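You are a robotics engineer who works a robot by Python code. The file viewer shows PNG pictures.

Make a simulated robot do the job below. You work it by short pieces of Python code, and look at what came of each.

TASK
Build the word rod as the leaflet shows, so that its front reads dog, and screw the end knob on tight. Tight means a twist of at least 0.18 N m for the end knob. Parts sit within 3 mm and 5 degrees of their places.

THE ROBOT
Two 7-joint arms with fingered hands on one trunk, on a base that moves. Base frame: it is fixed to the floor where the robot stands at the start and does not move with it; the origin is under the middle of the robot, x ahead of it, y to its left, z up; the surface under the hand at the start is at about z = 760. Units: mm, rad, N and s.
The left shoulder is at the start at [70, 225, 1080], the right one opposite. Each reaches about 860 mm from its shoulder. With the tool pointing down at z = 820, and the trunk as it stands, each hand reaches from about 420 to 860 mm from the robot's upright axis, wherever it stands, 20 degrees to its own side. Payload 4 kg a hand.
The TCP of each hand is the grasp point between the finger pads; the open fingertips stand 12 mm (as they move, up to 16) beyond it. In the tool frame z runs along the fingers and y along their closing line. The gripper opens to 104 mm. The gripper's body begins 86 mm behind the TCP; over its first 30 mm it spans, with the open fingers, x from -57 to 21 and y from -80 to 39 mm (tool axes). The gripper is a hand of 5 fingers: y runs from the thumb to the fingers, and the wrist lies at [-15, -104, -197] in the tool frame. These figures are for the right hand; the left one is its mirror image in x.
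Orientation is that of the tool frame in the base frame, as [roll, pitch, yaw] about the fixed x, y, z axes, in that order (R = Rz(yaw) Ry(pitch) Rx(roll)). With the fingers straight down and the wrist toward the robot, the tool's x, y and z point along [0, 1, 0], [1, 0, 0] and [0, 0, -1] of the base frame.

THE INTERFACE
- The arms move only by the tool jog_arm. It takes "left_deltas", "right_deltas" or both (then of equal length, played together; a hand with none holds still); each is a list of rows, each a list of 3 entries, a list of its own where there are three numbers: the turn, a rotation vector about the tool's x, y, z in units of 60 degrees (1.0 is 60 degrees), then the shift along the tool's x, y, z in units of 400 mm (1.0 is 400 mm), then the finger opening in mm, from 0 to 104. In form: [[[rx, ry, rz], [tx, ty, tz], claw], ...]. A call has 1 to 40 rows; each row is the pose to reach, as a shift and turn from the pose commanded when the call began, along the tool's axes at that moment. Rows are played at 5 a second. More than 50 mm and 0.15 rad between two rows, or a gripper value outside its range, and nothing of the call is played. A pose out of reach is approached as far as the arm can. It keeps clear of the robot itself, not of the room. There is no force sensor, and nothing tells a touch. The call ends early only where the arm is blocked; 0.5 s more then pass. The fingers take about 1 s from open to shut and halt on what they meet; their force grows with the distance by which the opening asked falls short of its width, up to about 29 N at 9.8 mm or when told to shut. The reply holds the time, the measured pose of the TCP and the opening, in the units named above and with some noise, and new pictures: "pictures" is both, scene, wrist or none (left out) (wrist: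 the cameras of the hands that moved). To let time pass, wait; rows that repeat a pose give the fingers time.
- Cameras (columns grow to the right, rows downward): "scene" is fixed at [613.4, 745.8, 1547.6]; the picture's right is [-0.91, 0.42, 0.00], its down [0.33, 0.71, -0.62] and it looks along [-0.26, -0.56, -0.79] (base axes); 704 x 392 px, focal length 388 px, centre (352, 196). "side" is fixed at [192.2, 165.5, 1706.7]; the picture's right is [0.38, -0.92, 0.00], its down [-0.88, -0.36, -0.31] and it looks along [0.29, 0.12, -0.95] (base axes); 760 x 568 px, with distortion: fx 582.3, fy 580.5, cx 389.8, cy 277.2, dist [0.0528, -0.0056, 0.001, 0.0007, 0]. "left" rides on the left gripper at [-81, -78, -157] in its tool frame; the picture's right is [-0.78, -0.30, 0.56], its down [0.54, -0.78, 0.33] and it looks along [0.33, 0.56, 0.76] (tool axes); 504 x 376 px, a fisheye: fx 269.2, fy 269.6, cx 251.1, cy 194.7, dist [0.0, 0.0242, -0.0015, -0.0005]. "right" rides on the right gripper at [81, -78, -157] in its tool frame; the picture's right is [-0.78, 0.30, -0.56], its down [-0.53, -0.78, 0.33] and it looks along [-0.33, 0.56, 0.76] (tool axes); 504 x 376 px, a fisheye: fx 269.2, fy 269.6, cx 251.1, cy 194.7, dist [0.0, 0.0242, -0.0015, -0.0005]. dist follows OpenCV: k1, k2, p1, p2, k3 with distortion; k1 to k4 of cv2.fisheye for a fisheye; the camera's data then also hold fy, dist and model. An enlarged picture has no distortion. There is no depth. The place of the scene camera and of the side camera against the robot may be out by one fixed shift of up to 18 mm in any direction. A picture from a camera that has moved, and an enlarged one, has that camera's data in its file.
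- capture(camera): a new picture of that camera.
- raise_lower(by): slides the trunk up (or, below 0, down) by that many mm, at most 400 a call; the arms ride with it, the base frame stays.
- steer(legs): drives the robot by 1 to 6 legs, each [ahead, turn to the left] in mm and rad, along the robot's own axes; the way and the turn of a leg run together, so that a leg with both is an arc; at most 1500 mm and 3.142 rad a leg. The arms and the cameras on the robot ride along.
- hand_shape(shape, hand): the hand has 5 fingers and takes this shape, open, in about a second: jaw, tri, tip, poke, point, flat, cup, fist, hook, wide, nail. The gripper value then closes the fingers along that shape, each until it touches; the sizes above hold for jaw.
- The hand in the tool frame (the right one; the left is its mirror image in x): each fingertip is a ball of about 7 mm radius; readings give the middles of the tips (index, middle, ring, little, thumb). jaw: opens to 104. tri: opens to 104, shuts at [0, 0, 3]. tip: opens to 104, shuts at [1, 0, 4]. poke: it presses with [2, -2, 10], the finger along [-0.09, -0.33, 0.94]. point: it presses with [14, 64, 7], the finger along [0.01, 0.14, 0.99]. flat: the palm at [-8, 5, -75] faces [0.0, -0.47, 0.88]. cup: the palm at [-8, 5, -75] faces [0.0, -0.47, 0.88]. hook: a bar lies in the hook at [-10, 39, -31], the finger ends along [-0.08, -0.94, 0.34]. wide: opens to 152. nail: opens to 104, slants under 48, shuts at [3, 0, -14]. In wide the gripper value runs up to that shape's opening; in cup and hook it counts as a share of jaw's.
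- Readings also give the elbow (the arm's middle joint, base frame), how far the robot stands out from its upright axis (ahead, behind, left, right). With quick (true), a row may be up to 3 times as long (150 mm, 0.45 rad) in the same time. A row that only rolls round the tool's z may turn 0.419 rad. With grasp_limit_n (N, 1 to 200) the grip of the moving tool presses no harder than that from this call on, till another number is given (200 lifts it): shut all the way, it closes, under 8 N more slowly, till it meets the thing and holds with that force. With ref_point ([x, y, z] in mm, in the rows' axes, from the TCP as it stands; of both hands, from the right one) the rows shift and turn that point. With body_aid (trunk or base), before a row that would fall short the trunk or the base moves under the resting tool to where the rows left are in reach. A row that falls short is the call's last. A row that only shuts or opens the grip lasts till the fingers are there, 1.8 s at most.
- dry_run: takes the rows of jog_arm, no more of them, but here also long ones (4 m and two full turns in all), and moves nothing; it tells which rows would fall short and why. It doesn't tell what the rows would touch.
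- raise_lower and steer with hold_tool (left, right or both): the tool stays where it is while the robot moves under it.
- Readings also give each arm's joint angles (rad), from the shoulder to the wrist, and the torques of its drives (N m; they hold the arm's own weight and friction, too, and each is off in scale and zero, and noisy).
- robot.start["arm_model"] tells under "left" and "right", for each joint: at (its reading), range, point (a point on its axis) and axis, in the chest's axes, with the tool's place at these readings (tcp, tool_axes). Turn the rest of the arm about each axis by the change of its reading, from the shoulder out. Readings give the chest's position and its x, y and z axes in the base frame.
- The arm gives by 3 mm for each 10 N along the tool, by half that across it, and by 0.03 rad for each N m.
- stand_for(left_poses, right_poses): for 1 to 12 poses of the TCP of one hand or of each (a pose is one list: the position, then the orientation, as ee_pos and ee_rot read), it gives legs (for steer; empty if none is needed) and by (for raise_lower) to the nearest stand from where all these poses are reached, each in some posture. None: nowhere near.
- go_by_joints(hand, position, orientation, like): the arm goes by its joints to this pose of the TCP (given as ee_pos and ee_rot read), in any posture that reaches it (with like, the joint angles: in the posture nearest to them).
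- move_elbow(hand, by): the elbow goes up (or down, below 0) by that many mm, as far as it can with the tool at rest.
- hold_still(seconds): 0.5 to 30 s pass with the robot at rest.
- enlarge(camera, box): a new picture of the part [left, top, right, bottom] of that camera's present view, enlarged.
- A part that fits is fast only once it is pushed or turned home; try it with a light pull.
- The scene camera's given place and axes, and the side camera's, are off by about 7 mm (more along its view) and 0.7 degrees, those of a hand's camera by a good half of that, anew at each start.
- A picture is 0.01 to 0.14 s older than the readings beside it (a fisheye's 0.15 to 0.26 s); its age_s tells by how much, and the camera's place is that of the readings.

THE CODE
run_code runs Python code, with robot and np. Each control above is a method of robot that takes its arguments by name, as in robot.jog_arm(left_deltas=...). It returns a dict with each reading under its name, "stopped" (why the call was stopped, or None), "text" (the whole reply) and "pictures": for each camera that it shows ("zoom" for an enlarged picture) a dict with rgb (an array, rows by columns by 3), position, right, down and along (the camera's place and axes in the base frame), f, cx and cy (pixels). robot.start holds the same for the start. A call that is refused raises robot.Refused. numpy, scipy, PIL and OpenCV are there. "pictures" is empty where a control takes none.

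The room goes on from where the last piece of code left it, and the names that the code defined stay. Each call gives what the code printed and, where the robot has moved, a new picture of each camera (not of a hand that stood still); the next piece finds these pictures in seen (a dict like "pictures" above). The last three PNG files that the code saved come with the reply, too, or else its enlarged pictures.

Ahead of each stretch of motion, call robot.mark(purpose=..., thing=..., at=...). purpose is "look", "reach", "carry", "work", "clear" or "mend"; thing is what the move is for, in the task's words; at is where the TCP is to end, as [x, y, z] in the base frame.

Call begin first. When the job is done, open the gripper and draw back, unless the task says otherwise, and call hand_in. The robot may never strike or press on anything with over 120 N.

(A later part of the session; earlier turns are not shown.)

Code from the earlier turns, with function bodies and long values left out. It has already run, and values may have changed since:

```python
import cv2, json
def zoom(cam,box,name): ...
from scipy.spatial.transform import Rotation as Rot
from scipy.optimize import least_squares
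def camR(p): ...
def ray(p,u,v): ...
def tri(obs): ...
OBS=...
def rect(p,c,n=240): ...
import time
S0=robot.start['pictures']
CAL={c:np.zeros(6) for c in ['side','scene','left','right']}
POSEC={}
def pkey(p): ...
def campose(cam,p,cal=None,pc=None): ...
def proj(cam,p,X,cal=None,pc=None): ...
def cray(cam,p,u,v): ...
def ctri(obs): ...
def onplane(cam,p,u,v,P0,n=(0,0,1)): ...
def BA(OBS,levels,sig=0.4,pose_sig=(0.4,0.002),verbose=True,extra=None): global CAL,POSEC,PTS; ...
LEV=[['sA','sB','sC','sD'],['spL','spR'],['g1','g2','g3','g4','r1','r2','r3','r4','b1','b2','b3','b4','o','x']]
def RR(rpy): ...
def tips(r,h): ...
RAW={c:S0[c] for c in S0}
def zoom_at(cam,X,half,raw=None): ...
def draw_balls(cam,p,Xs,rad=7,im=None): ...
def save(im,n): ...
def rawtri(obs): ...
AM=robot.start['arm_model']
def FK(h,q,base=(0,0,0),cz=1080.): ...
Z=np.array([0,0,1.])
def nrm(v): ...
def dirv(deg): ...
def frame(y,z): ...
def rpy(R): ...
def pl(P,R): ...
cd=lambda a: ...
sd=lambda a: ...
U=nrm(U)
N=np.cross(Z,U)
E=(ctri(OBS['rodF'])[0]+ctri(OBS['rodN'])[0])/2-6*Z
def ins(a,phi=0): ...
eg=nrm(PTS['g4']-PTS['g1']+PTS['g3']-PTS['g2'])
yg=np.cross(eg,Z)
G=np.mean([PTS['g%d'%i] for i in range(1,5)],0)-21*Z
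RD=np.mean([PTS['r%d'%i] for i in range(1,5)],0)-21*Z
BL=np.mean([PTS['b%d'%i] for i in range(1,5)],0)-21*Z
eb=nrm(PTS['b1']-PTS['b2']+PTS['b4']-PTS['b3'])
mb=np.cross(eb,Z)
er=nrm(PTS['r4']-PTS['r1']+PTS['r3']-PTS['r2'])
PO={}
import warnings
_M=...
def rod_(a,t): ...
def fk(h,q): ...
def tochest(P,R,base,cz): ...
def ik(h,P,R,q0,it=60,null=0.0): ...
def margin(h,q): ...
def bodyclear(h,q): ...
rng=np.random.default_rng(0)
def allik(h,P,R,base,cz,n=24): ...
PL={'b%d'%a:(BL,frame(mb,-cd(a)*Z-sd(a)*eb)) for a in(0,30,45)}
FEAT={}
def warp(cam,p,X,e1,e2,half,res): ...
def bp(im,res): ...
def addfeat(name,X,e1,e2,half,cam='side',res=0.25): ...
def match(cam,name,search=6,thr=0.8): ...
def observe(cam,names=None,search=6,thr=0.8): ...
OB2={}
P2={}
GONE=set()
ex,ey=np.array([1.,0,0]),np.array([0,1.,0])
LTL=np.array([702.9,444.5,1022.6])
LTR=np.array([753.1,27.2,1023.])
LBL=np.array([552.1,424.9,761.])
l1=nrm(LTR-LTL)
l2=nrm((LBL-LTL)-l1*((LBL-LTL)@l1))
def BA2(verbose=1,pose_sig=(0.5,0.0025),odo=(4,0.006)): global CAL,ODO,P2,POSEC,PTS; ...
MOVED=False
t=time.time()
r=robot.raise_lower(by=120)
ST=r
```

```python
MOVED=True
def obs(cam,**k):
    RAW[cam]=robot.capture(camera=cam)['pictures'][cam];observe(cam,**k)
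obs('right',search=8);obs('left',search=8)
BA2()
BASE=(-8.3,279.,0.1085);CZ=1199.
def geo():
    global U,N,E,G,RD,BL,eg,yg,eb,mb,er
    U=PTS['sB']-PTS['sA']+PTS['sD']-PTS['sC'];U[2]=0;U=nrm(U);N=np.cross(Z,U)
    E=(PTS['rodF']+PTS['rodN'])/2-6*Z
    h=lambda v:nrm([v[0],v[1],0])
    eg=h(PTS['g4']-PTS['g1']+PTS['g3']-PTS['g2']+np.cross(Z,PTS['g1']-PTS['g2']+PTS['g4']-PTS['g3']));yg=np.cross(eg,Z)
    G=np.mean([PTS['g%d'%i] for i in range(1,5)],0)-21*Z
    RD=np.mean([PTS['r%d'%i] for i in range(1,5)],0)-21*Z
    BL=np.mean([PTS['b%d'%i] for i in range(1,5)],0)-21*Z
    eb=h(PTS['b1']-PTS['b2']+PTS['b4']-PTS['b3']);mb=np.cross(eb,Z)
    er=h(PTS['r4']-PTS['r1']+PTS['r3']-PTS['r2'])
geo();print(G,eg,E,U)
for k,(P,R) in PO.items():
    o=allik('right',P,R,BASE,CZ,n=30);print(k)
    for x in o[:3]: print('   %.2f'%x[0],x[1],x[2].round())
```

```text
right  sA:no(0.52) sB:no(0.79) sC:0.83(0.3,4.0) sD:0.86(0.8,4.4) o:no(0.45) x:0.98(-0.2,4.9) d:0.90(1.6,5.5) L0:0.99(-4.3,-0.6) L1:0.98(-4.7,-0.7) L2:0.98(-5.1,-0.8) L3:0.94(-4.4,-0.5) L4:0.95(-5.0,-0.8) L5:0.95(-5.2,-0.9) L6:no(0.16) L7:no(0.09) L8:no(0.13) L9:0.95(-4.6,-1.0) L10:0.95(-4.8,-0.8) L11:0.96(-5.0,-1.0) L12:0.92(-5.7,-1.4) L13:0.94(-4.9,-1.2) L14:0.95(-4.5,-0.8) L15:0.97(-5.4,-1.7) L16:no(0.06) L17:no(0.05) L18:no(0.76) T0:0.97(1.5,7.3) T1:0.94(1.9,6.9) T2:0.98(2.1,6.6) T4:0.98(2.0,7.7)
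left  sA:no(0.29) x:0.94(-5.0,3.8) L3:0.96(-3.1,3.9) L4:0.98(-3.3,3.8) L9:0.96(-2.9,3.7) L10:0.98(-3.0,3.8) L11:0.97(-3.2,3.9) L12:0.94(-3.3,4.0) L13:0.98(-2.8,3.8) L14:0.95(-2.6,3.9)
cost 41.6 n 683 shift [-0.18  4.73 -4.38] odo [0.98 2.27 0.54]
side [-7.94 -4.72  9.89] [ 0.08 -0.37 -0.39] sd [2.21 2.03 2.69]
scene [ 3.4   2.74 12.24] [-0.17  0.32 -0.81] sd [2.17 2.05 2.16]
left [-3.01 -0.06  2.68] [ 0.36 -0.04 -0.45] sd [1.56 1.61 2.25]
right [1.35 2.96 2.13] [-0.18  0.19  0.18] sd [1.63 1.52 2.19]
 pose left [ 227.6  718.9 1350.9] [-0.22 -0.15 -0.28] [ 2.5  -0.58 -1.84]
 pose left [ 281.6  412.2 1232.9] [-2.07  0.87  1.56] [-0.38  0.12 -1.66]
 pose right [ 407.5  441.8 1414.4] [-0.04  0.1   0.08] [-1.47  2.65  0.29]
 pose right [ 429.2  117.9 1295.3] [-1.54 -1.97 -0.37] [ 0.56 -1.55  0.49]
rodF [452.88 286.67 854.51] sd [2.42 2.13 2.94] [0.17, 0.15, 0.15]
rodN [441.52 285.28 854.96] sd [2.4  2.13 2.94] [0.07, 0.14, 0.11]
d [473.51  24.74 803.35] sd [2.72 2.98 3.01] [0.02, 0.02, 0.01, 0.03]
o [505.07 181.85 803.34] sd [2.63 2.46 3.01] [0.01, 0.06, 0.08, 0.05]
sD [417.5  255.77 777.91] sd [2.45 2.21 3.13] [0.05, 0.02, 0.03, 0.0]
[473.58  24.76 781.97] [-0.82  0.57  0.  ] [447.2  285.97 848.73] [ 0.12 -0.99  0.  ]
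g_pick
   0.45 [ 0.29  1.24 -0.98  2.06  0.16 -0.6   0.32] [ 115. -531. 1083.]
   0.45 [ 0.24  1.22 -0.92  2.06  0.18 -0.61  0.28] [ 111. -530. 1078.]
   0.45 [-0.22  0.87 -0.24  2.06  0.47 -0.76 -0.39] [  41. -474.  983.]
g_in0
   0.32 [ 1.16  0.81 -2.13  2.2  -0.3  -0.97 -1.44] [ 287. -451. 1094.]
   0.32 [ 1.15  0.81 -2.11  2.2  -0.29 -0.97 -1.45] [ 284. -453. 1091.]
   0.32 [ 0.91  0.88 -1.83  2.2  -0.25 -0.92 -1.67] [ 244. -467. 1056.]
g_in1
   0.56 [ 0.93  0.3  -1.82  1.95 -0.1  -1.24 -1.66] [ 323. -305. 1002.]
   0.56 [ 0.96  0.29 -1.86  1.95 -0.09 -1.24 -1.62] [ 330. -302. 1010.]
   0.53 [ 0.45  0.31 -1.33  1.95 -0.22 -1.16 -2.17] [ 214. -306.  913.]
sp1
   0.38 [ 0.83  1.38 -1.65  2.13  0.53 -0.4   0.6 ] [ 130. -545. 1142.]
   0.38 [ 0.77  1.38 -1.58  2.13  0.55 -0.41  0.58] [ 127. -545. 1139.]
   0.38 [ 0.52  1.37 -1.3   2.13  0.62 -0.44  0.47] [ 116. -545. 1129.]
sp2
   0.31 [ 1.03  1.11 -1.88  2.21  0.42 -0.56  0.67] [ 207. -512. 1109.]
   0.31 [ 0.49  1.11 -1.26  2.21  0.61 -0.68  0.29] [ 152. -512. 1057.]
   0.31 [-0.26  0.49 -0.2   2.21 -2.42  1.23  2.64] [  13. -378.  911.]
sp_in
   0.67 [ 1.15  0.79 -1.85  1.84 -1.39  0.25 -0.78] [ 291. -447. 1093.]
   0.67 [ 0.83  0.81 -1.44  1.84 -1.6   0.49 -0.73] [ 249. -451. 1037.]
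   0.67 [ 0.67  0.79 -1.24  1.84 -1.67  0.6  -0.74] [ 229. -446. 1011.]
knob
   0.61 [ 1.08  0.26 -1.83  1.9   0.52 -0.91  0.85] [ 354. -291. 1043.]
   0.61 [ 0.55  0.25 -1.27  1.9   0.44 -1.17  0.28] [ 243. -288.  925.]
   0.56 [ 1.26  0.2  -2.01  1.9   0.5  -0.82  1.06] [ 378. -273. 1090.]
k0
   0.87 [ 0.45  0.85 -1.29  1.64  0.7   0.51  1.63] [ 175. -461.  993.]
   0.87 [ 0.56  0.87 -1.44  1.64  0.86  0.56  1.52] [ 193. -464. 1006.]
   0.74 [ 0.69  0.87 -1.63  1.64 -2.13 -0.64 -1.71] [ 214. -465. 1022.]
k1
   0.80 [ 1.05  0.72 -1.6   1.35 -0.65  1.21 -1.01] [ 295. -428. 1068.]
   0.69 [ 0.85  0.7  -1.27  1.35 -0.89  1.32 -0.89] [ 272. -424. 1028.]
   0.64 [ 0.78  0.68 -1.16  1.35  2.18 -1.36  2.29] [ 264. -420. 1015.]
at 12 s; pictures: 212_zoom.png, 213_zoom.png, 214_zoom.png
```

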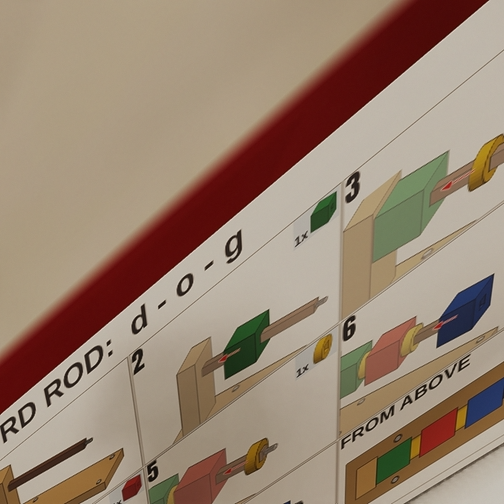

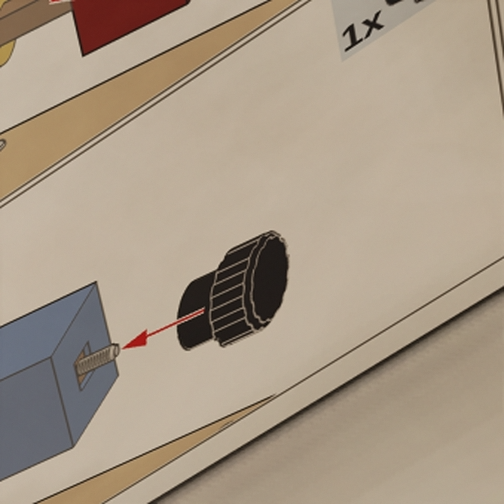

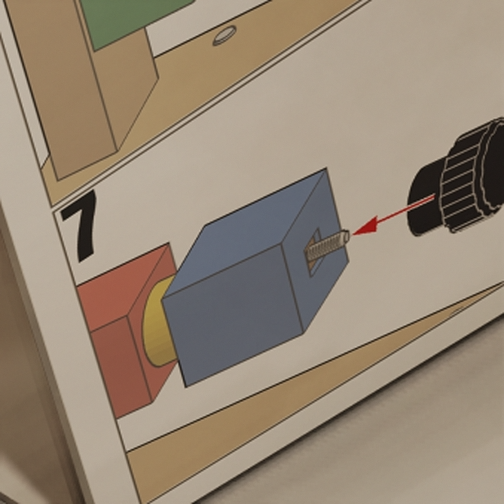

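```python
def world(h,q,cz=None):
    cz=CZ if cz is None else cz
    p,T,pts,ax=fk(h,q);B=rod_(Z,BASE[2]);o=np.array([BASE[0],BASE[1],cz]);return B@p+o,B@T,pts@B.T+o
def ikw(h,P,R,q0,cz=None,**k): return ik(h,*tochest(P,R,BASE,CZ if cz is None else cz),q0,**k)
TILT=30
Rg=frame(yg,-cd(TILT)*Z-sd(TILT)*eg);Pg=G+2*Rg[:,0]-3*Rg[:,2]
Ppre=Pg-70*Rg[:,2]+30*Z
qpre,e=ikw('right',Ppre,Rg,[0.45,1.25,-1.15,2.06,0.16,-0.6,0.32]);print(qpre,e,margin('right',qpre),Ppre)
q0=np.array(ST['right_joint angles'])
for s in np.linspace(0,1,9):
    P,R,pts=world('right',q0+(qpre-q0)*s);print(P.round(),R[:,2],'elbow',pts[3].round(),'cam',(P+R@[81,-78,-157]).round())
robot.mark(purpose='reach',thing='green cube',at=[float(x) for x in Pg])
r=robot.hand_shape(shape='tri',hand='right');ST=r
print(r['right_fingertips'],r['right_gripper_width'],r['right_ee_pos'])
T=tips(r,'right');a=zoom_at('scene',T.mean(0)+[-15,0,25],80);save(draw_balls('scene',a,T),'z1.png')
```

```text
[ 0.53  1.39 -1.09  2.38  0.32 -0.82  0.36] 4.887194689528669e-06 [1.68 1.18 1.48 0.13 2.55 1.19 2.65] [442.21  46.62 874.19]
[ 493.  368. 1259.] [ 0. -0. -1.] elbow [ 387.   56. 1335.] cam [ 406.  441. 1416.]
[ 462.  402. 1206.] [-0.37  0.42 -0.83] elbow [ 402.    9. 1277.] cam [ 449.  399. 1398.]
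[ 431.  418. 1199.] [-0.57  0.73 -0.36] elbow [ 399.  -39. 1220.] cam [ 502.  339. 1360.]
[ 432.  408. 1217.] [-0.43  0.88  0.2 ] elbow [ 379.  -86. 1169.] cam [ 547.  270. 1287.]
[ 472.  370. 1221.] [0.05 0.84 0.54] elbow [ 345. -130. 1130.] cam [ 558.  201. 1185.]
[ 528.  308. 1180.] [0.61 0.63 0.48] elbow [ 301. -170. 1106.] cam [ 519.  143. 1081.]
[ 560.  228. 1090.] [0.95 0.32 0.05] elbow [ 253. -204. 1099.] cam [ 441.  102. 1006.]
[535. 138. 974.] [ 0.86 -0.01 -0.5 ] elbow [ 207. -232. 1110.] cam [351.  79. 972.]
[442.  47. 874.] [ 0.41 -0.29 -0.87] elbow [ 167. -252. 1137.] cam [276.  68. 970.]
[[9.1, 57.6, 2.5], [-9.1, 58.6, 3.6], [-25.5, -6.9, -51.0], [-36.2, -9.1, -54.8], [-0.4, -58.6, 1.5]] 102.1 [492.2, 367.9, 1258.5]
at 12 s; pictures: scene, side, z1.png
```

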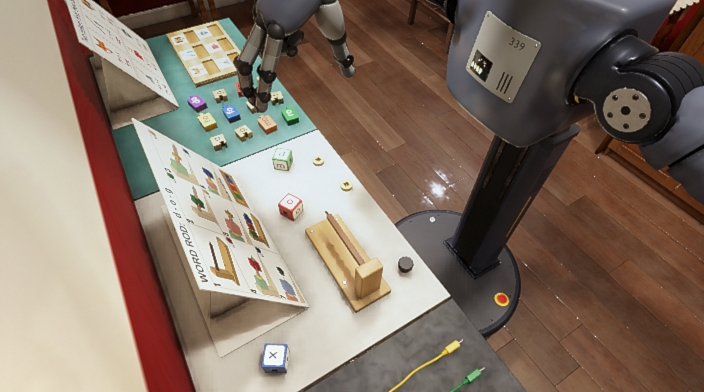

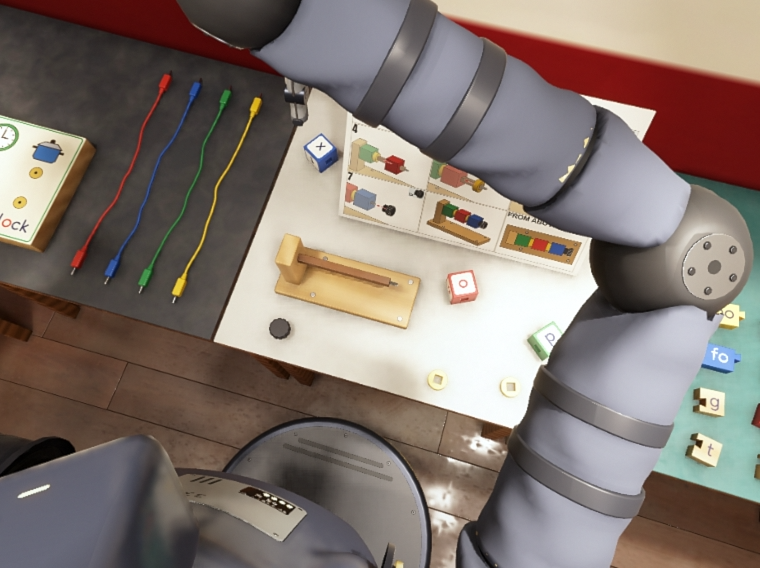

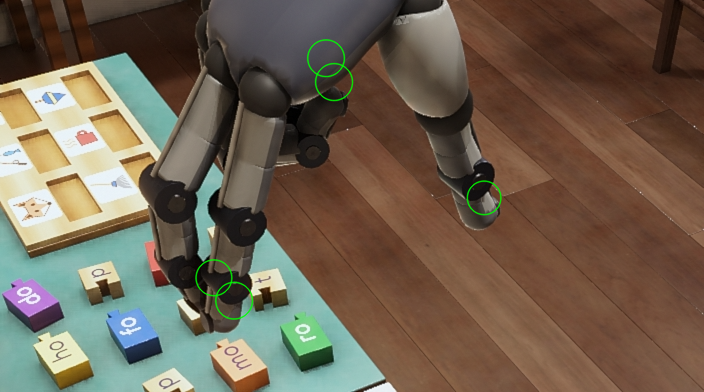

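```python
r=robot.raise_lower(by=70);CZ=1269.
Pg=G-3*Rg[:,2];Ppre=Pg-65*Rg[:,2]+20*Z
qpre,e=ikw('right',Ppre,Rg,[0.45,1.1,-1.15,2.06,0.16,-0.6,0.32]);print(qpre,e,Ppre)
q0=np.array(r['right_joint angles'])
path=[world('right',q0+(qpre-q0)*s)[0] for s in np.linspace(0,1,9)];print(np.round(path))
r=robot.go_by_joints(hand='right',position=[float(x) for x in Ppre],orientation=[float(x) for x in rpy(Rg)],like=[float(x) for x in qpre]);ST=r
print(r['text']);print(rpy(Rg))
```

```text
[ 0.35  1.25 -1.1   2.19  0.07 -0.71  0.43] 1.7957784365322583e-06 [445.68  44.2  860.86]
[[ 493.  369. 1328.]
 [ 472.  404. 1265.]
 [ 449.  424. 1244.]
 [ 456.  418. 1244.]
 [ 496.  385. 1231.]
 [ 546.  324. 1176.]
 [ 571.  241. 1078.]
 [ 540.  144.  961.]
 [ 446.   44.  861.]]
time_s: 17.7
left_ee_pos: [295.2, 808.2, 1263.7]
left_ee_rot: [3.141, 0.001, 1.682]
left_gripper_width: 103.6
left_shape: jaw
left_fingertips: [[-6.2, 58.2, 2.5], [11.0, 59.5, 3.9], [28.5, 60.2, 0.1], [43.2, 57.1, -19.3], [-0.1, -58.3, 1.8]]
left_joint angles: [0.009, 1.321, 0.935, 1.967, 1.491, -1.908, 0.202]
left_joint torques: [5.13, 13.95, 5.65, 0.39, -0.35, 0.74, 0.03]
left_elbow: [15.3, 830.4, 1203.6]
right_ee_pos: [445.7, 44.3, 861.2]
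right_ee_rot: [-3.14, 0.525, 2.531]
right_gripper_width: 102.1
right_shape: tri
right_fingertips: [[9.1, 57.6, 2.5], [-9.1, 58.6, 3.6], [-25.5, -6.9, -55.3], [-35.9, -8.0, -61.2], [0.2, -59.9, 2.3]]
right_joint angles: [0.323, 1.241, -1.068, 2.189, 0.065, -0.726, 0.419]
right_joint torques: [8.19, 9.21, 4.77, 3.74, -0.34, 0.02, 0.06]
right_elbow: [167.0, -239.6, 1156.3]
trunk travel left (down, up): [-765.0, 175.0]
robot x, y, heading: [-8.5, 279.5, 0.108]
stands out: [483.0, 270.0, 611.0, 605.0]
chest position: [-8.5, 277.7, 1270.4]
chest axes: [[0.994, 0.1098, -0.0002], [-0.1098, 0.994, -0.0001], [0.0002, 0.0001, 1.0]]
[3.14 0.52 2.53]
at 18 s; pictures: scene, right, left, side
```

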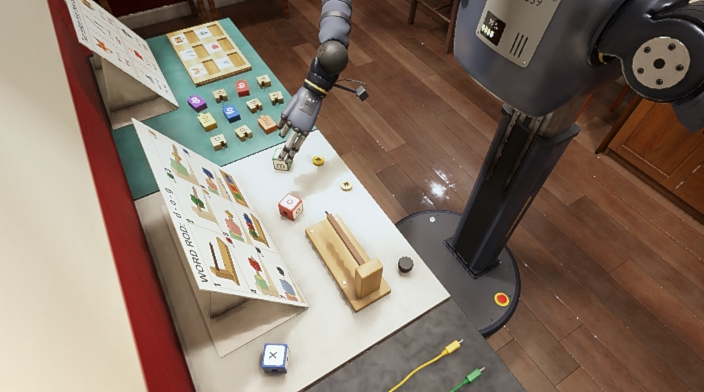

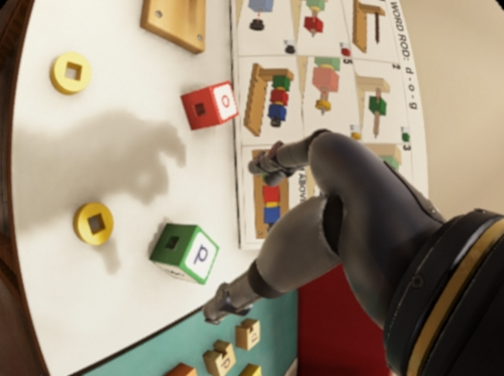

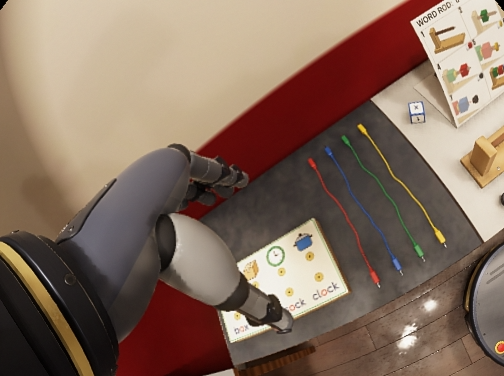

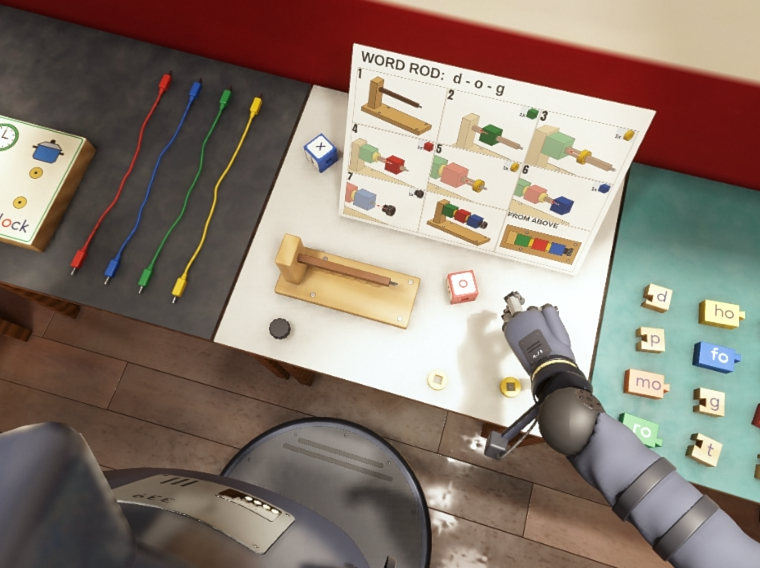

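```python
CMD={'right':(Ppre.copy(),Rg.copy())}
obs('right',search=8,thr=0.75)
BA2();geo();print(G,eg,E,U)
def cube_edges(C,R,s=42):
    V=np.array([[i,j,k] for i in(-1,1) for j in(-1,1) for k in(-1,1)])*s/2
    return [(C+R@V[a],C+R@V[b]) for a in range(8) for b in range(a) if np.sum(V[a]!=V[b])==1]
def draw_lines(cam,p,L,im=None,col=(255,0,255)):
    im=p['rgb'].copy() if im is None else im
    for a,b in L:
        q=((proj(cam,p,np.array([a,b]))-0.5)*16).astype(int);cv2.line(im,tuple(int(x) for x in q[0]),tuple(int(x) for x in q[1]),col,1,cv2.LINE_AA,4)
    return im
Rcg=np.array([eg,np.cross(Z,eg),Z]).T
a=zoom_at('right',G,42);save(draw_lines('right',a,cube_edges(G,Rcg)),'z1.png');gA=a
b=zoom_at('right',PTS['spR']-5*Z,26);save(b['rgb'],'z2.png');spA=b
T=tips(ST,'right');c=zoom_at('right',T[[0,4]].mean(0),85);save(draw_balls('right',c,T),'z3.png')
```

```text
right  sB:no(0.44) sD:no(0.52) o:no(0.32) d:no(0.76) spL:no(0.61) spR:no(0.56) L0:0.96(-1.9,4.9) L1:0.92(-1.6,4.7) L2:0.85(-1.4,4.4) L3:0.98(-1.8,5.1) L4:0.97(-1.6,4.9) L5:0.98(-1.0,4.9) L6:0.99(-1.0,4.5) L7:no(0.10) L8:no(0.18) L10:0.98(-1.5,5.4) L11:0.99(-1.4,5.0) L12:0.98(-0.9,5.0) L13:0.99(-1.4,5.8) L15:0.99(-1.0,5.4) L16:no(0.62) L17:no(0.37) L18:no(0.40) T0:no(0.32) T1:no(0.77)
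cost 45.4 n 725 shift [-0.91  3.18 -5.27] odo [0.3  1.12 0.45]
side [-6.85 -1.98  9.13] [ 0.05 -0.33 -0.24] sd [1.48 1.67 2.35]
scene [ 2.47  2.46 13.53] [-0.18  0.43 -0.71] sd [1.58 1.99 1.64]
left [-1.67  0.84  3.31] [ 0.39  0.01 -0.34] sd [1.43 1.51 2.16]
right [1.66 5.32 3.21] [-0.27  0.24  0.3 ] sd [1.3  1.11 1.96]
 pose left [ 227.6  718.9 1350.9] [-0.29 -0.1  -0.39] [ 2.84 -0.46 -1.49]
 pose left [ 281.6  412.2 1232.9] [-0.81  0.74  0.93] [-0.42  0.4  -1.18]
 pose right [279.   67.6 955.8] [ 0.29  0.15 -0.01] [-0.39  1.01  1.63]
 pose right [ 407.5  441.8 1414.4] [-0.08  0.01 -0.08] [-1.63  2.27 -0.03]
 pose right [ 429.2  117.9 1295.3] [-1.05 -0.72 -0.14] [ 0.41 -1.82  0.12]
rodF [451.37 284.26 851.25] sd [1.48 1.13 2.09] [0.16, 0.16, 0.16]
rodN [439.96 282.89 851.71] sd [1.48 1.13 2.09] [0.08, 0.16, 0.14]
d [471.35  21.33 799.81] sd [1.55 1.1  2.04] [0.02, 0.02, 0.01, 0.02]
o [503.44 178.93 799.82] sd [1.46 1.07 2.03] [0.01, 0.06, 0.08, 0.05]
sD [415.74 253.34 774.37] sd [1.5  1.11 2.06] [0.04, 0.01, 0.03, 0.01]
[471.43  21.36 778.42] [-0.82  0.57  0.  ] [445.67 283.58 845.48] [ 0.12 -0.99  0.  ]
at 18 s; pictures: z1.png, z2.png, z3.png
```

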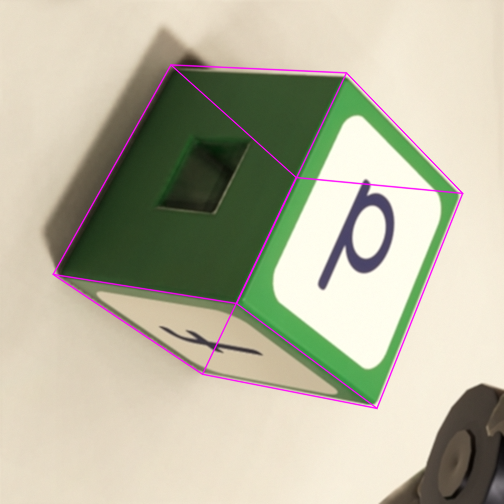

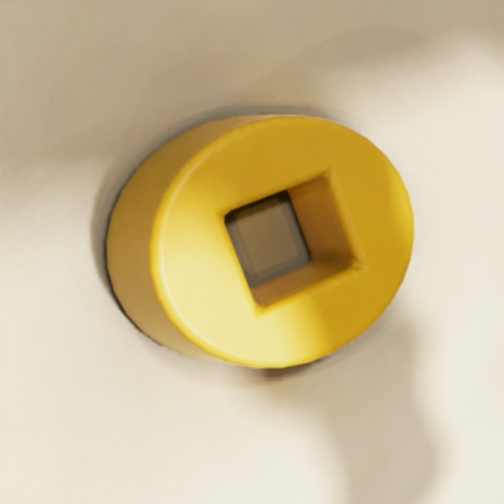

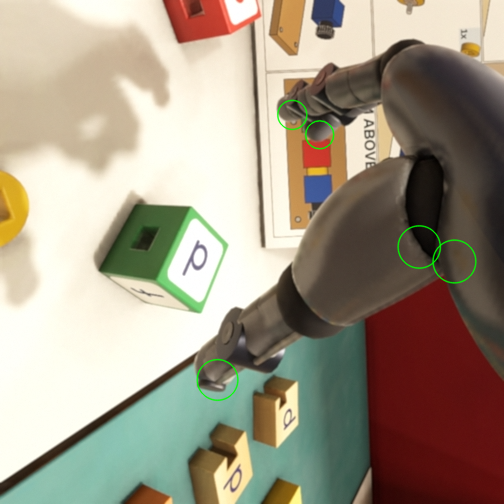

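```python
from scipy.interpolate import CubicSpline, PchipInterpolator
from scipy.spatial.transform import RotationSpline, Slerp
CLAW={'right':102.,'left':104.}
LOG=[]
def mkpath(h,wps,v=40,w=0.13,claw=None,ease=2,start=None,vend=None):
    """smooth rows through the waypoints (P,R[,claw]); v mm and w rad a row at most"""
    P0,R0=CMD[h] if start is None else start
    Ps=[P0]+[np.array(x[0],float) for x in wps];Rs=[R0]+[x[1] for x in wps];cs=[CLAW[h]]
    for x in wps: cs.append(x[2] if len(x)>2 else (cs[-1] if claw is None else claw))
    d=[max(np.linalg.norm(Ps[i+1]-Ps[i])/v,Rot.from_matrix(Rs[i].T@Rs[i+1]).magnitude()/w,1e-3) for i in range(len(wps))]
    t=np.concatenate([[0],np.cumsum(d)]);tt=np.linspace(0,t[-1],400)
    Pf=PchipInterpolator(t,np.array(Ps))(tt)
    k=np.arange(len(t));dr=[Rot.from_matrix(Rs[i].T@Rs[i+1]).magnitude() for i in range(len(wps))]
    cr=np.concatenate([[0],np.cumsum(np.array(dr)+1e-9)]);Rf=Slerp(cr,Rot.from_matrix(np.array(Rs)))(np.clip(PchipInterpolator(t,cr)(tt),0,cr[-1]))
    cf=np.interp(tt,t,cs)
    ds=np.maximum(np.linalg.norm(np.diff(Pf,axis=0),axis=1)/v,(Rf[:-1].inv()*Rf[1:]).magnitude()/w)+1e-9;s=np.concatenate([[0],np.cumsum(ds)]);L=s[-1]
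    n=max(1,int(np.ceil(L+ease)))
    while True:
        sp=np.minimum(1,np.minimum((np.arange(n)+1)/(ease+1),(n-np.arange(n))/(ease+1 if vend is None else vend+1)))
        if sp.sum()>=L: break
        n+=1
    ss=np.cumsum(sp)/sp.sum()*L;ti=np.interp(ss,s,tt)
    Pi=PchipInterpolator(t,np.array(Ps))(ti);Ri=Slerp(cr,Rot.from_matrix(np.array(Rs)))(np.clip(PchipInterpolator(t,cr)(ti),0,cr[-1])).as_matrix()
    return [(Pi[i],Ri[i],float(np.interp(ti[i],t,cs))) for i in range(n)]
def rows(h,path):
    P0,R0=CMD[h]
    return [[[float(x) for x in Rot.from_matrix(R0.T@R).as_rotvec()/(np.pi/3)],[float(x) for x in R0.T@(P-P0)/400],float(c)] for P,R,c in path]
def dry(h,path):
    print('dry:',robot.dry_run(**{h+'_deltas':rows(h,path)})['text'][:600])
def err(h,r=None):
    r=ST if r is None else r;P,R=CMD[h]
    return np.array(r[h+'_ee_pos'])-P,Rot.from_matrix(RR(r[h+'_ee_rot'])@R.T).as_rotvec()
def play(h,path,quiet=False,**k):
    global ST,CZ
    r=robot.jog_arm(**{h+'_deltas':rows(h,path)},**k);ST=r
    CMD[h]=(path[-1][0].copy(),path[-1][1].copy());CLAW[h]=path[-1][2];CZ=r['chest position'][2]
    dp,dr=err(h);LOG.append((h,CMD[h],dp,dr,r))
    if not quiet or r['stopped']: print('t',r['time_s'],'n',len(path),'stopped',r['stopped'],'pos',r[h+'_ee_pos'],'dp',dp,'dr mrad',dr*1000,'w',r[h+'_gripper_width'],'q',r[h+'_joint angles'],'cz',CZ)
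    if r['stopped'] or np.linalg.norm(dp)>6: print(r['text'])
    return r
def grip(h,c,n=1): return [(CMD[h][0],CMD[h][1],c)]*n
def simq(h,path,q=None,show=4):
    q=np.array(ST[h+'_joint angles']) if q is None else q;worst=9
    for i,(P,R,c) in enumerate(path):
        q,e=ikw(h,P,R,q,null=0.05);worst=min(worst,margin(h,q).min())
        if e>1e-3 or i%show==0 or i==len(path)-1: print(i,P.round(),q,'elb',world(h,q)[2][3].round(),'err %.3f'%e)
    print('worst margin %.2f'%worst);return q
Rg=frame(yg,-cd(TILT)*Z-sd(TILT)*eg);Pg=G-3*Rg[:,2]
robot.mark(purpose='reach',thing='green cube',at=[float(x) for x in Pg])
p=mkpath('right',[(Pg-30*Rg[:,2]+6*Z,Rg,72),(Pg,Rg,66)],v=22)
play('right',p)
T=tips(ST,'right');RAW['right']=robot.capture(camera='right')['pictures']['right']
c=zoom_at('right',G,60);save(draw_balls('right',c,T[[0,1,4]]),'z1.png')
c=zoom_at('scene',G+20*Z,60);save(draw_balls('scene',c,T[[0,1,4]]),'z2.png')
```

```text
t 19.4 n 6 stopped None pos [470.7, 21.8, 780.9] dp [ 0.5  -0.42 -0.12] dr mrad [-2.64  0.13  4.14] w 67.1 q [0.265, 1.114, -1.07, 1.885, -0.047, -0.522, 0.435] cz 1270.4
at 19 s; pictures: scene, right, side, z1.png, z2.png
```

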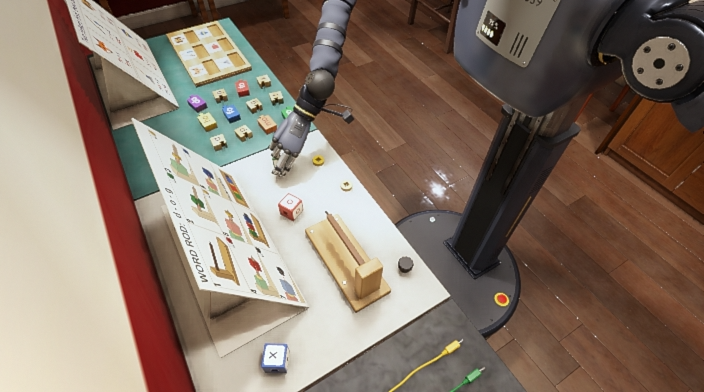

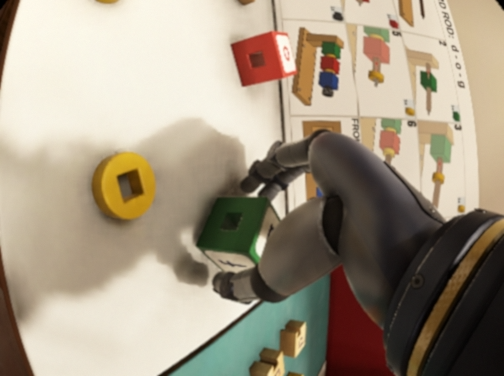

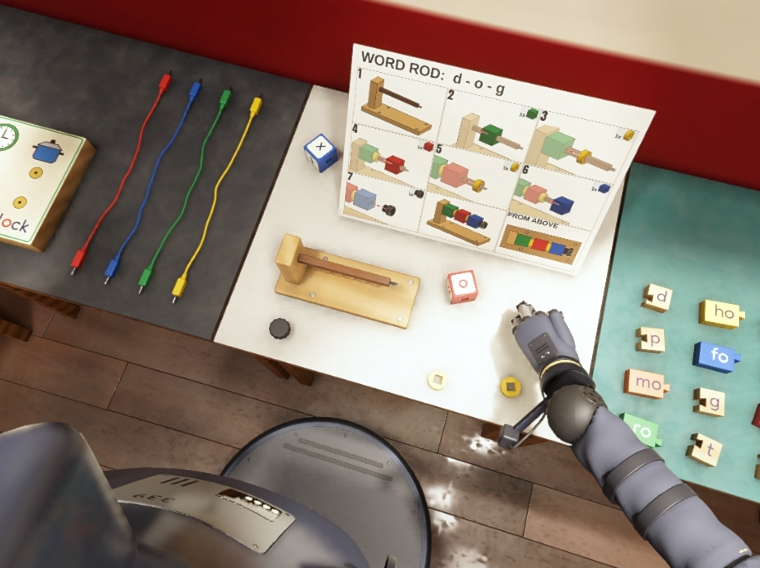

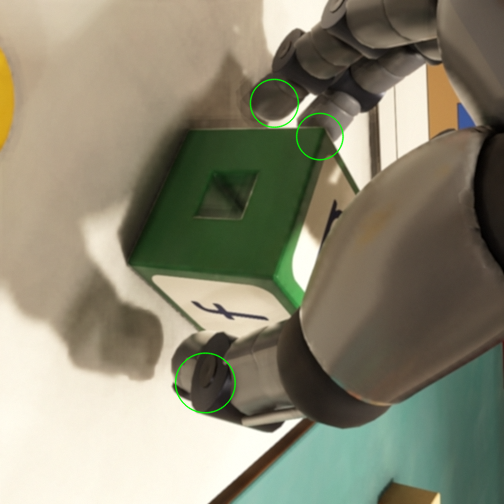

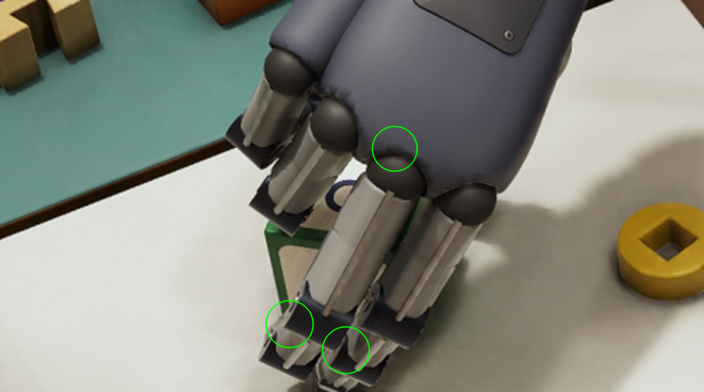

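```python
GONE|={'d'}
observe('right',search=8,thr=0.8);BA2(0);geo()
r=play('right',grip('right',0),grasp_limit_n=25);print(r['right_fingertips'])
RAW['right']=robot.capture(camera='right')['pictures']['right']
c=zoom_at('right',G,42);save(draw_lines('right',c,cube_edges(G,Rcg)),'z1.png')
Ri=ins(TILT);Pi=E+U*(21+13+16)-3*Ri[:,2]
mid=Slerp([0,1],Rot.from_matrix([Rg,Ri]))
p=mkpath('right',[(Pg+[-3,3,35],Rg),([455,110,880],mid(0.55).as_matrix()),(Pi+U*22+8*Z,Ri),(Pi,Ri)],claw=0)
simq('right',p);dry('right',p)
for P,R,c in p[::2]: print(P.round(),'cam',(P+R@[81,-78,-157]).round(),'fing',(P+R@[0,55,-25]).round(),'wrist',(P+R@[-15,-104,-197]).round())
```

```text
right  spR:no(0.60) L1:0.93(-0.7,-3.1) L2:0.86(-0.2,-3.0) L4:0.97(-0.6,-2.6) L5:0.99(-0.0,-2.4) L6:0.99(0.3,-2.6) L7:0.82(0.9,-2.3) L8:0.99(0.5,-2.4) L11:0.99(-0.5,-2.3) L12:0.98(-0.1,-1.9) L15:0.98(-0.1,-1.6) L16:no(0.46) L17:no(0.10) L18:no(0.24)
cost 47.0 n 761 shift [-0.66  3.03 -5.27] odo [0.05 1.38 0.15]
side [-6.68 -2.25  9.29] [ 0.03 -0.34 -0.23] sd [1.44 1.61 2.33]
scene [ 2.13  2.33 13.81] [-0.17  0.45 -0.72] sd [1.55 1.98 1.57]
left [-1.58  0.4   3.26] [ 0.38  0.02 -0.34] sd [1.42 1.47 2.15]
right [1.9  5.11 3.44] [-0.28  0.19  0.28] sd [1.29 1.07 1.96]
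rodF [451.37 284.17 851.6 ] sd [1.41 1.11 2.04] [0.15, 0.15, 0.15]
rodN [439.97 282.8  852.06] sd [1.42 1.11 2.04] [0.07, 0.15, 0.13]
d [471.32  21.38 800.17] sd [1.45 1.04 1.97] [0.02, 0.02, 0.01, 0.02]
o [503.39 178.89 800.18] sd [1.37 1.03 1.96] [0.01, 0.06, 0.07, 0.05]
sD [415.74 253.27 774.77] sd [1.42 1.08 1.99] [0.04, 0.02, 0.03, 0.01]
t 21.5 n 1 stopped None pos [470.8, 21.7, 780.6] dp [ 0.6  -0.52 -0.42] dr mrad [-2.51 -1.18  1.64] w 32.0 q [0.265, 1.112, -1.068, 1.883, -0.047, -0.524, 0.435] cz 1270.4
[[9.3, 22.4, 4.0], [-9.2, 23.8, 4.4], [-24.8, -6.6, -61.3], [-35.6, -7.9, -67.2], [-0.3, -27.4, 3.5]]
0 [469.  23. 794.] [ 0.28  1.14 -1.07  1.93 -0.02 -0.54  0.43] elb [ 168. -223. 1126.] err 0.000
4 [460.  53. 860.] [ 0.38  1.19 -1.15  2.16 -0.05 -0.73  0.13] elb [ 176. -229. 1144.] err 0.000
8 [457.  79. 875.] [ 0.42  1.15 -1.27  2.21 -0.21 -0.79 -0.25] elb [ 184. -222. 1135.] err 0.000
12 [455. 109. 880.] [ 0.47  1.11 -1.39  2.2  -0.35 -0.79 -0.65] elb [ 193. -214. 1125.] err 0.000
16 [454. 136. 877.] [ 0.53  1.08 -1.51  2.15 -0.44 -0.74 -1.05] elb [ 205. -208. 1122.] err 0.000
20 [453. 171. 866.] [ 0.64  1.03 -1.64  2.08 -0.45 -0.69 -1.49] elb [ 225. -195. 1118.] err 0.000
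23 [449. 232. 846.] [ 0.65  0.84 -1.68  2.   -0.41 -0.78 -1.66] elb [ 251. -153. 1082.] err 0.000
worst margin 0.30
dry: every row is in reach
right fingertips at the last pose, as now bent (base frame): [[458.0, 227.0, 823.0], [447.0, 242.0, 822.0], [385.0, 216.0, 853.0], [374.0, 221.0, 854.0], [451.0, 234.0, 873.0]]
[469.  23. 794.] cam [303.  44. 889.] fing [490.  75. 816.] wrist [339. -13. 972.]
[463.  38. 843.] cam [291.  53. 929.] fing [479.  93. 861.] wrist [ 328.    5. 1017.]
[460.  53. 860.] cam [280.  50. 928.] fing [465. 112. 870.] wrist [ 314.   23. 1026.]
[459.  66. 869.] cam [275.  41. 922.] fing [453. 126. 869.] wrist [ 302.   36. 1025.]
[457.  79. 875.] cam [275.  30. 916.] fing [442. 137. 865.] wrist [ 292.   46. 1021.]
[456.  93. 879.] cam [281.  20. 912.] fing [433. 145. 858.] wrist [ 283.   54. 1014.]
[455. 109. 880.] cam [291.  12. 911.] fing [426. 152. 849.] wrist [ 277.   61. 1006.]
[454. 124. 879.] cam [306.   5. 913.] fing [422. 156. 839.] wrist [274.  64. 996.]
[454. 136. 877.] cam [324.  -1. 918.] fing [422. 155. 829.] wrist [274.  64. 987.]
[454. 150. 873.] cam [344.  -0. 926.] fing [424. 155. 820.] wrist [277.  64. 979.]
[453. 171. 866.] cam [364.  13. 934.] fing [429. 163. 811.] wrist [282.  72. 970.]
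[451. 220. 850.] cam [373.  61. 928.] fing [430. 205. 795.] wrist [284. 114. 954.]
at 22 s; pictures: scene, right, side, z1.png
```

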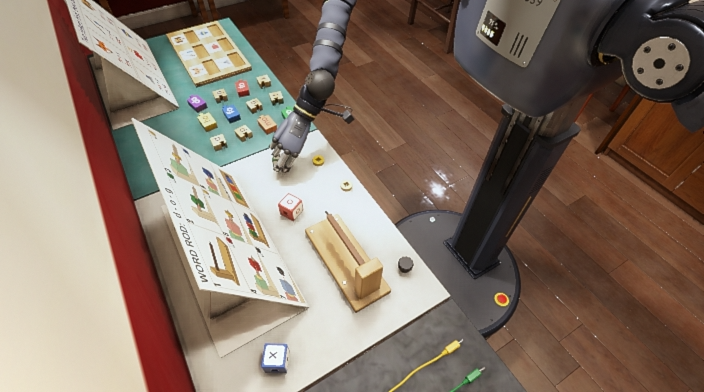

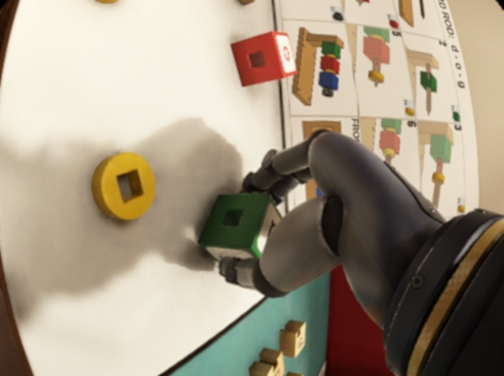

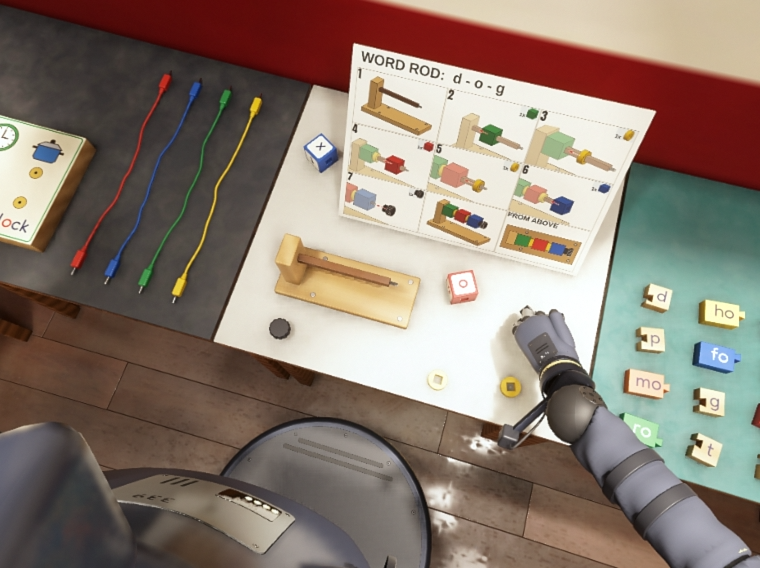

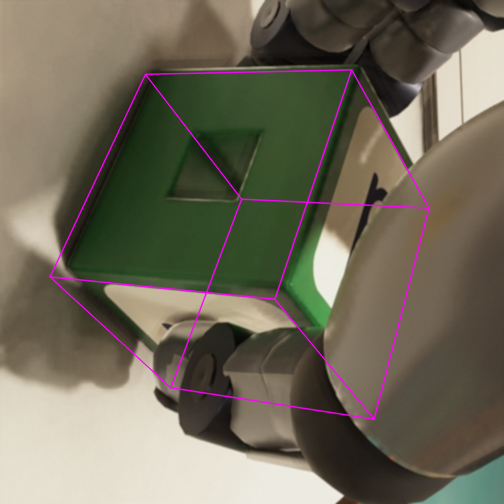

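```python
robot.mark(purpose='carry',thing='green cube',at=[float(x) for x in Pi])
r=play('right',p);print(r['right_fingertips'])
obs('right',search=8,thr=0.8);BA2();geo()
Rt=CMD['right'][1];Cn=CMD['right'][0]+3*Rt[:,2];Rrod=np.array([U,N,Z]).T
def rod_edges():
    L=[]
    for a,b in[(-6,-6),(-6,6),(6,6),(6,-6)]: L.append((E+a*N+b*Z,E+a*N+b*Z-40*U))
    L+=[(L[i][0],L[(i+1)%4][0]) for i in range(4)];L.append((E,E+13*U));return L
V={}
for i,cam in enumerate(['right','side','scene']):
    V[cam]=zoom_at(cam,Cn-15*U,52);save(draw_lines(cam,V[cam],cube_edges(Cn,Rrod)+rod_edges()),'z%d.png'%(i+1))
```

```text
t 27.0 n 24 stopped None pos [449.0, 232.9, 845.2] dp [-0.04  0.87 -0.63] dr mrad [ 0.48 -0.64  2.43] w 31.8 q [0.717, 0.831, -1.759, 1.997, -0.429, -0.806, -1.597] cz 1268.9
[[9.3, 22.4, 4.0], [-9.2, 23.8, 4.4], [-25.1, -5.0, -64.9], [-37.0, -5.1, -70.7], [-0.3, -27.4, 3.5]]
right  sA:no(0.18) sB:no(0.33) sC:no(0.34) sD:no(0.41) o:0.84(-2.8,-2.9) spL:no(0.60) L0:0.96(1.4,1.1) L1:0.92(1.7,1.4) L2:0.85(1.8,1.7) L3:0.99(1.2,1.3) L4:0.98(1.4,1.5) L5:0.98(1.8,2.0) L9:0.99(0.9,1.5) L10:0.98(1.1,1.6) L11:0.99(1.5,1.7) L12:0.98(1.6,2.0) L13:0.93(1.0,1.8) L14:no(0.41) L15:0.99(1.4,2.0) L16:0.97(1.6,2.4) L17:0.98(1.6,2.4)
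cost 49.2 n 812 shift [-0.93  2.67 -6.6 ] odo [0.46 1.2  0.18]
side [-6.12 -1.45 10.87] [ 0.05 -0.34 -0.3 ] sd [0.92 1.4  2.13]
scene [ 2.52  3.   15.45] [-0.16  0.39 -0.75] sd [1.41 1.67 1.13]
left [-0.19  0.88  4.15] [ 0.36  0.01 -0.38] sd [0.9  1.03 1.96]
right [1.02 6.06 4.71] [-0.21  0.19  0.22] sd [0.66 0.74 1.8 ]
 pose left [ 227.6  718.9 1350.9] [-0.18 -0.13 -0.35] [ 2.82 -0.33 -1.43]
 pose left [ 281.6  412.2 1232.9] [-0.92  0.55  1.07] [-0.45  0.34 -1.31]
 pose right [279.   67.6 955.8] [ 0.22  0.31 -0.26] [0.08 1.63 2.3 ]
 pose right [303.7  43.3 877.2] [-0.24 -0.24  0.19] [-0.1  -2.15 -0.78]
 pose right [372.2  74.2 923.8] [-0.11  0.11  0.27] [ 0.8  -0.05 -1.24]
 pose right [ 407.5  441.8 1414.4] [ 0.12  0.13 -0.09] [-2.21  2.95  0.42]
 pose right [ 429.2  117.9 1295.3] [-0.78 -0.95 -0.19] [ 0.08 -1.13  0.69]
rodF [451.58 283.62 850.07] sd [1.31 0.77 1.52] [0.14, 0.16, 0.15]
rodN [440.18 282.24 850.53] sd [1.31 0.77 1.52] [0.08, 0.16, 0.15]
d [471.82  20.89 798.71] sd [1.28 0.82 1.4 ] [0.02, 0.02, 0.01, 0.02]
o [503.72 178.42 798.73] sd [1.25 0.74 1.37] [0.02, 0.05, 0.09, 0.04, 0.03]
sD [416.02 252.67 773.22] sd [1.29 0.73 1.37] [0.04, 0.01, 0.03, 0.01]
at 27 s; pictures: scene, right, side, z1.png, z2.png, z3.png
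```

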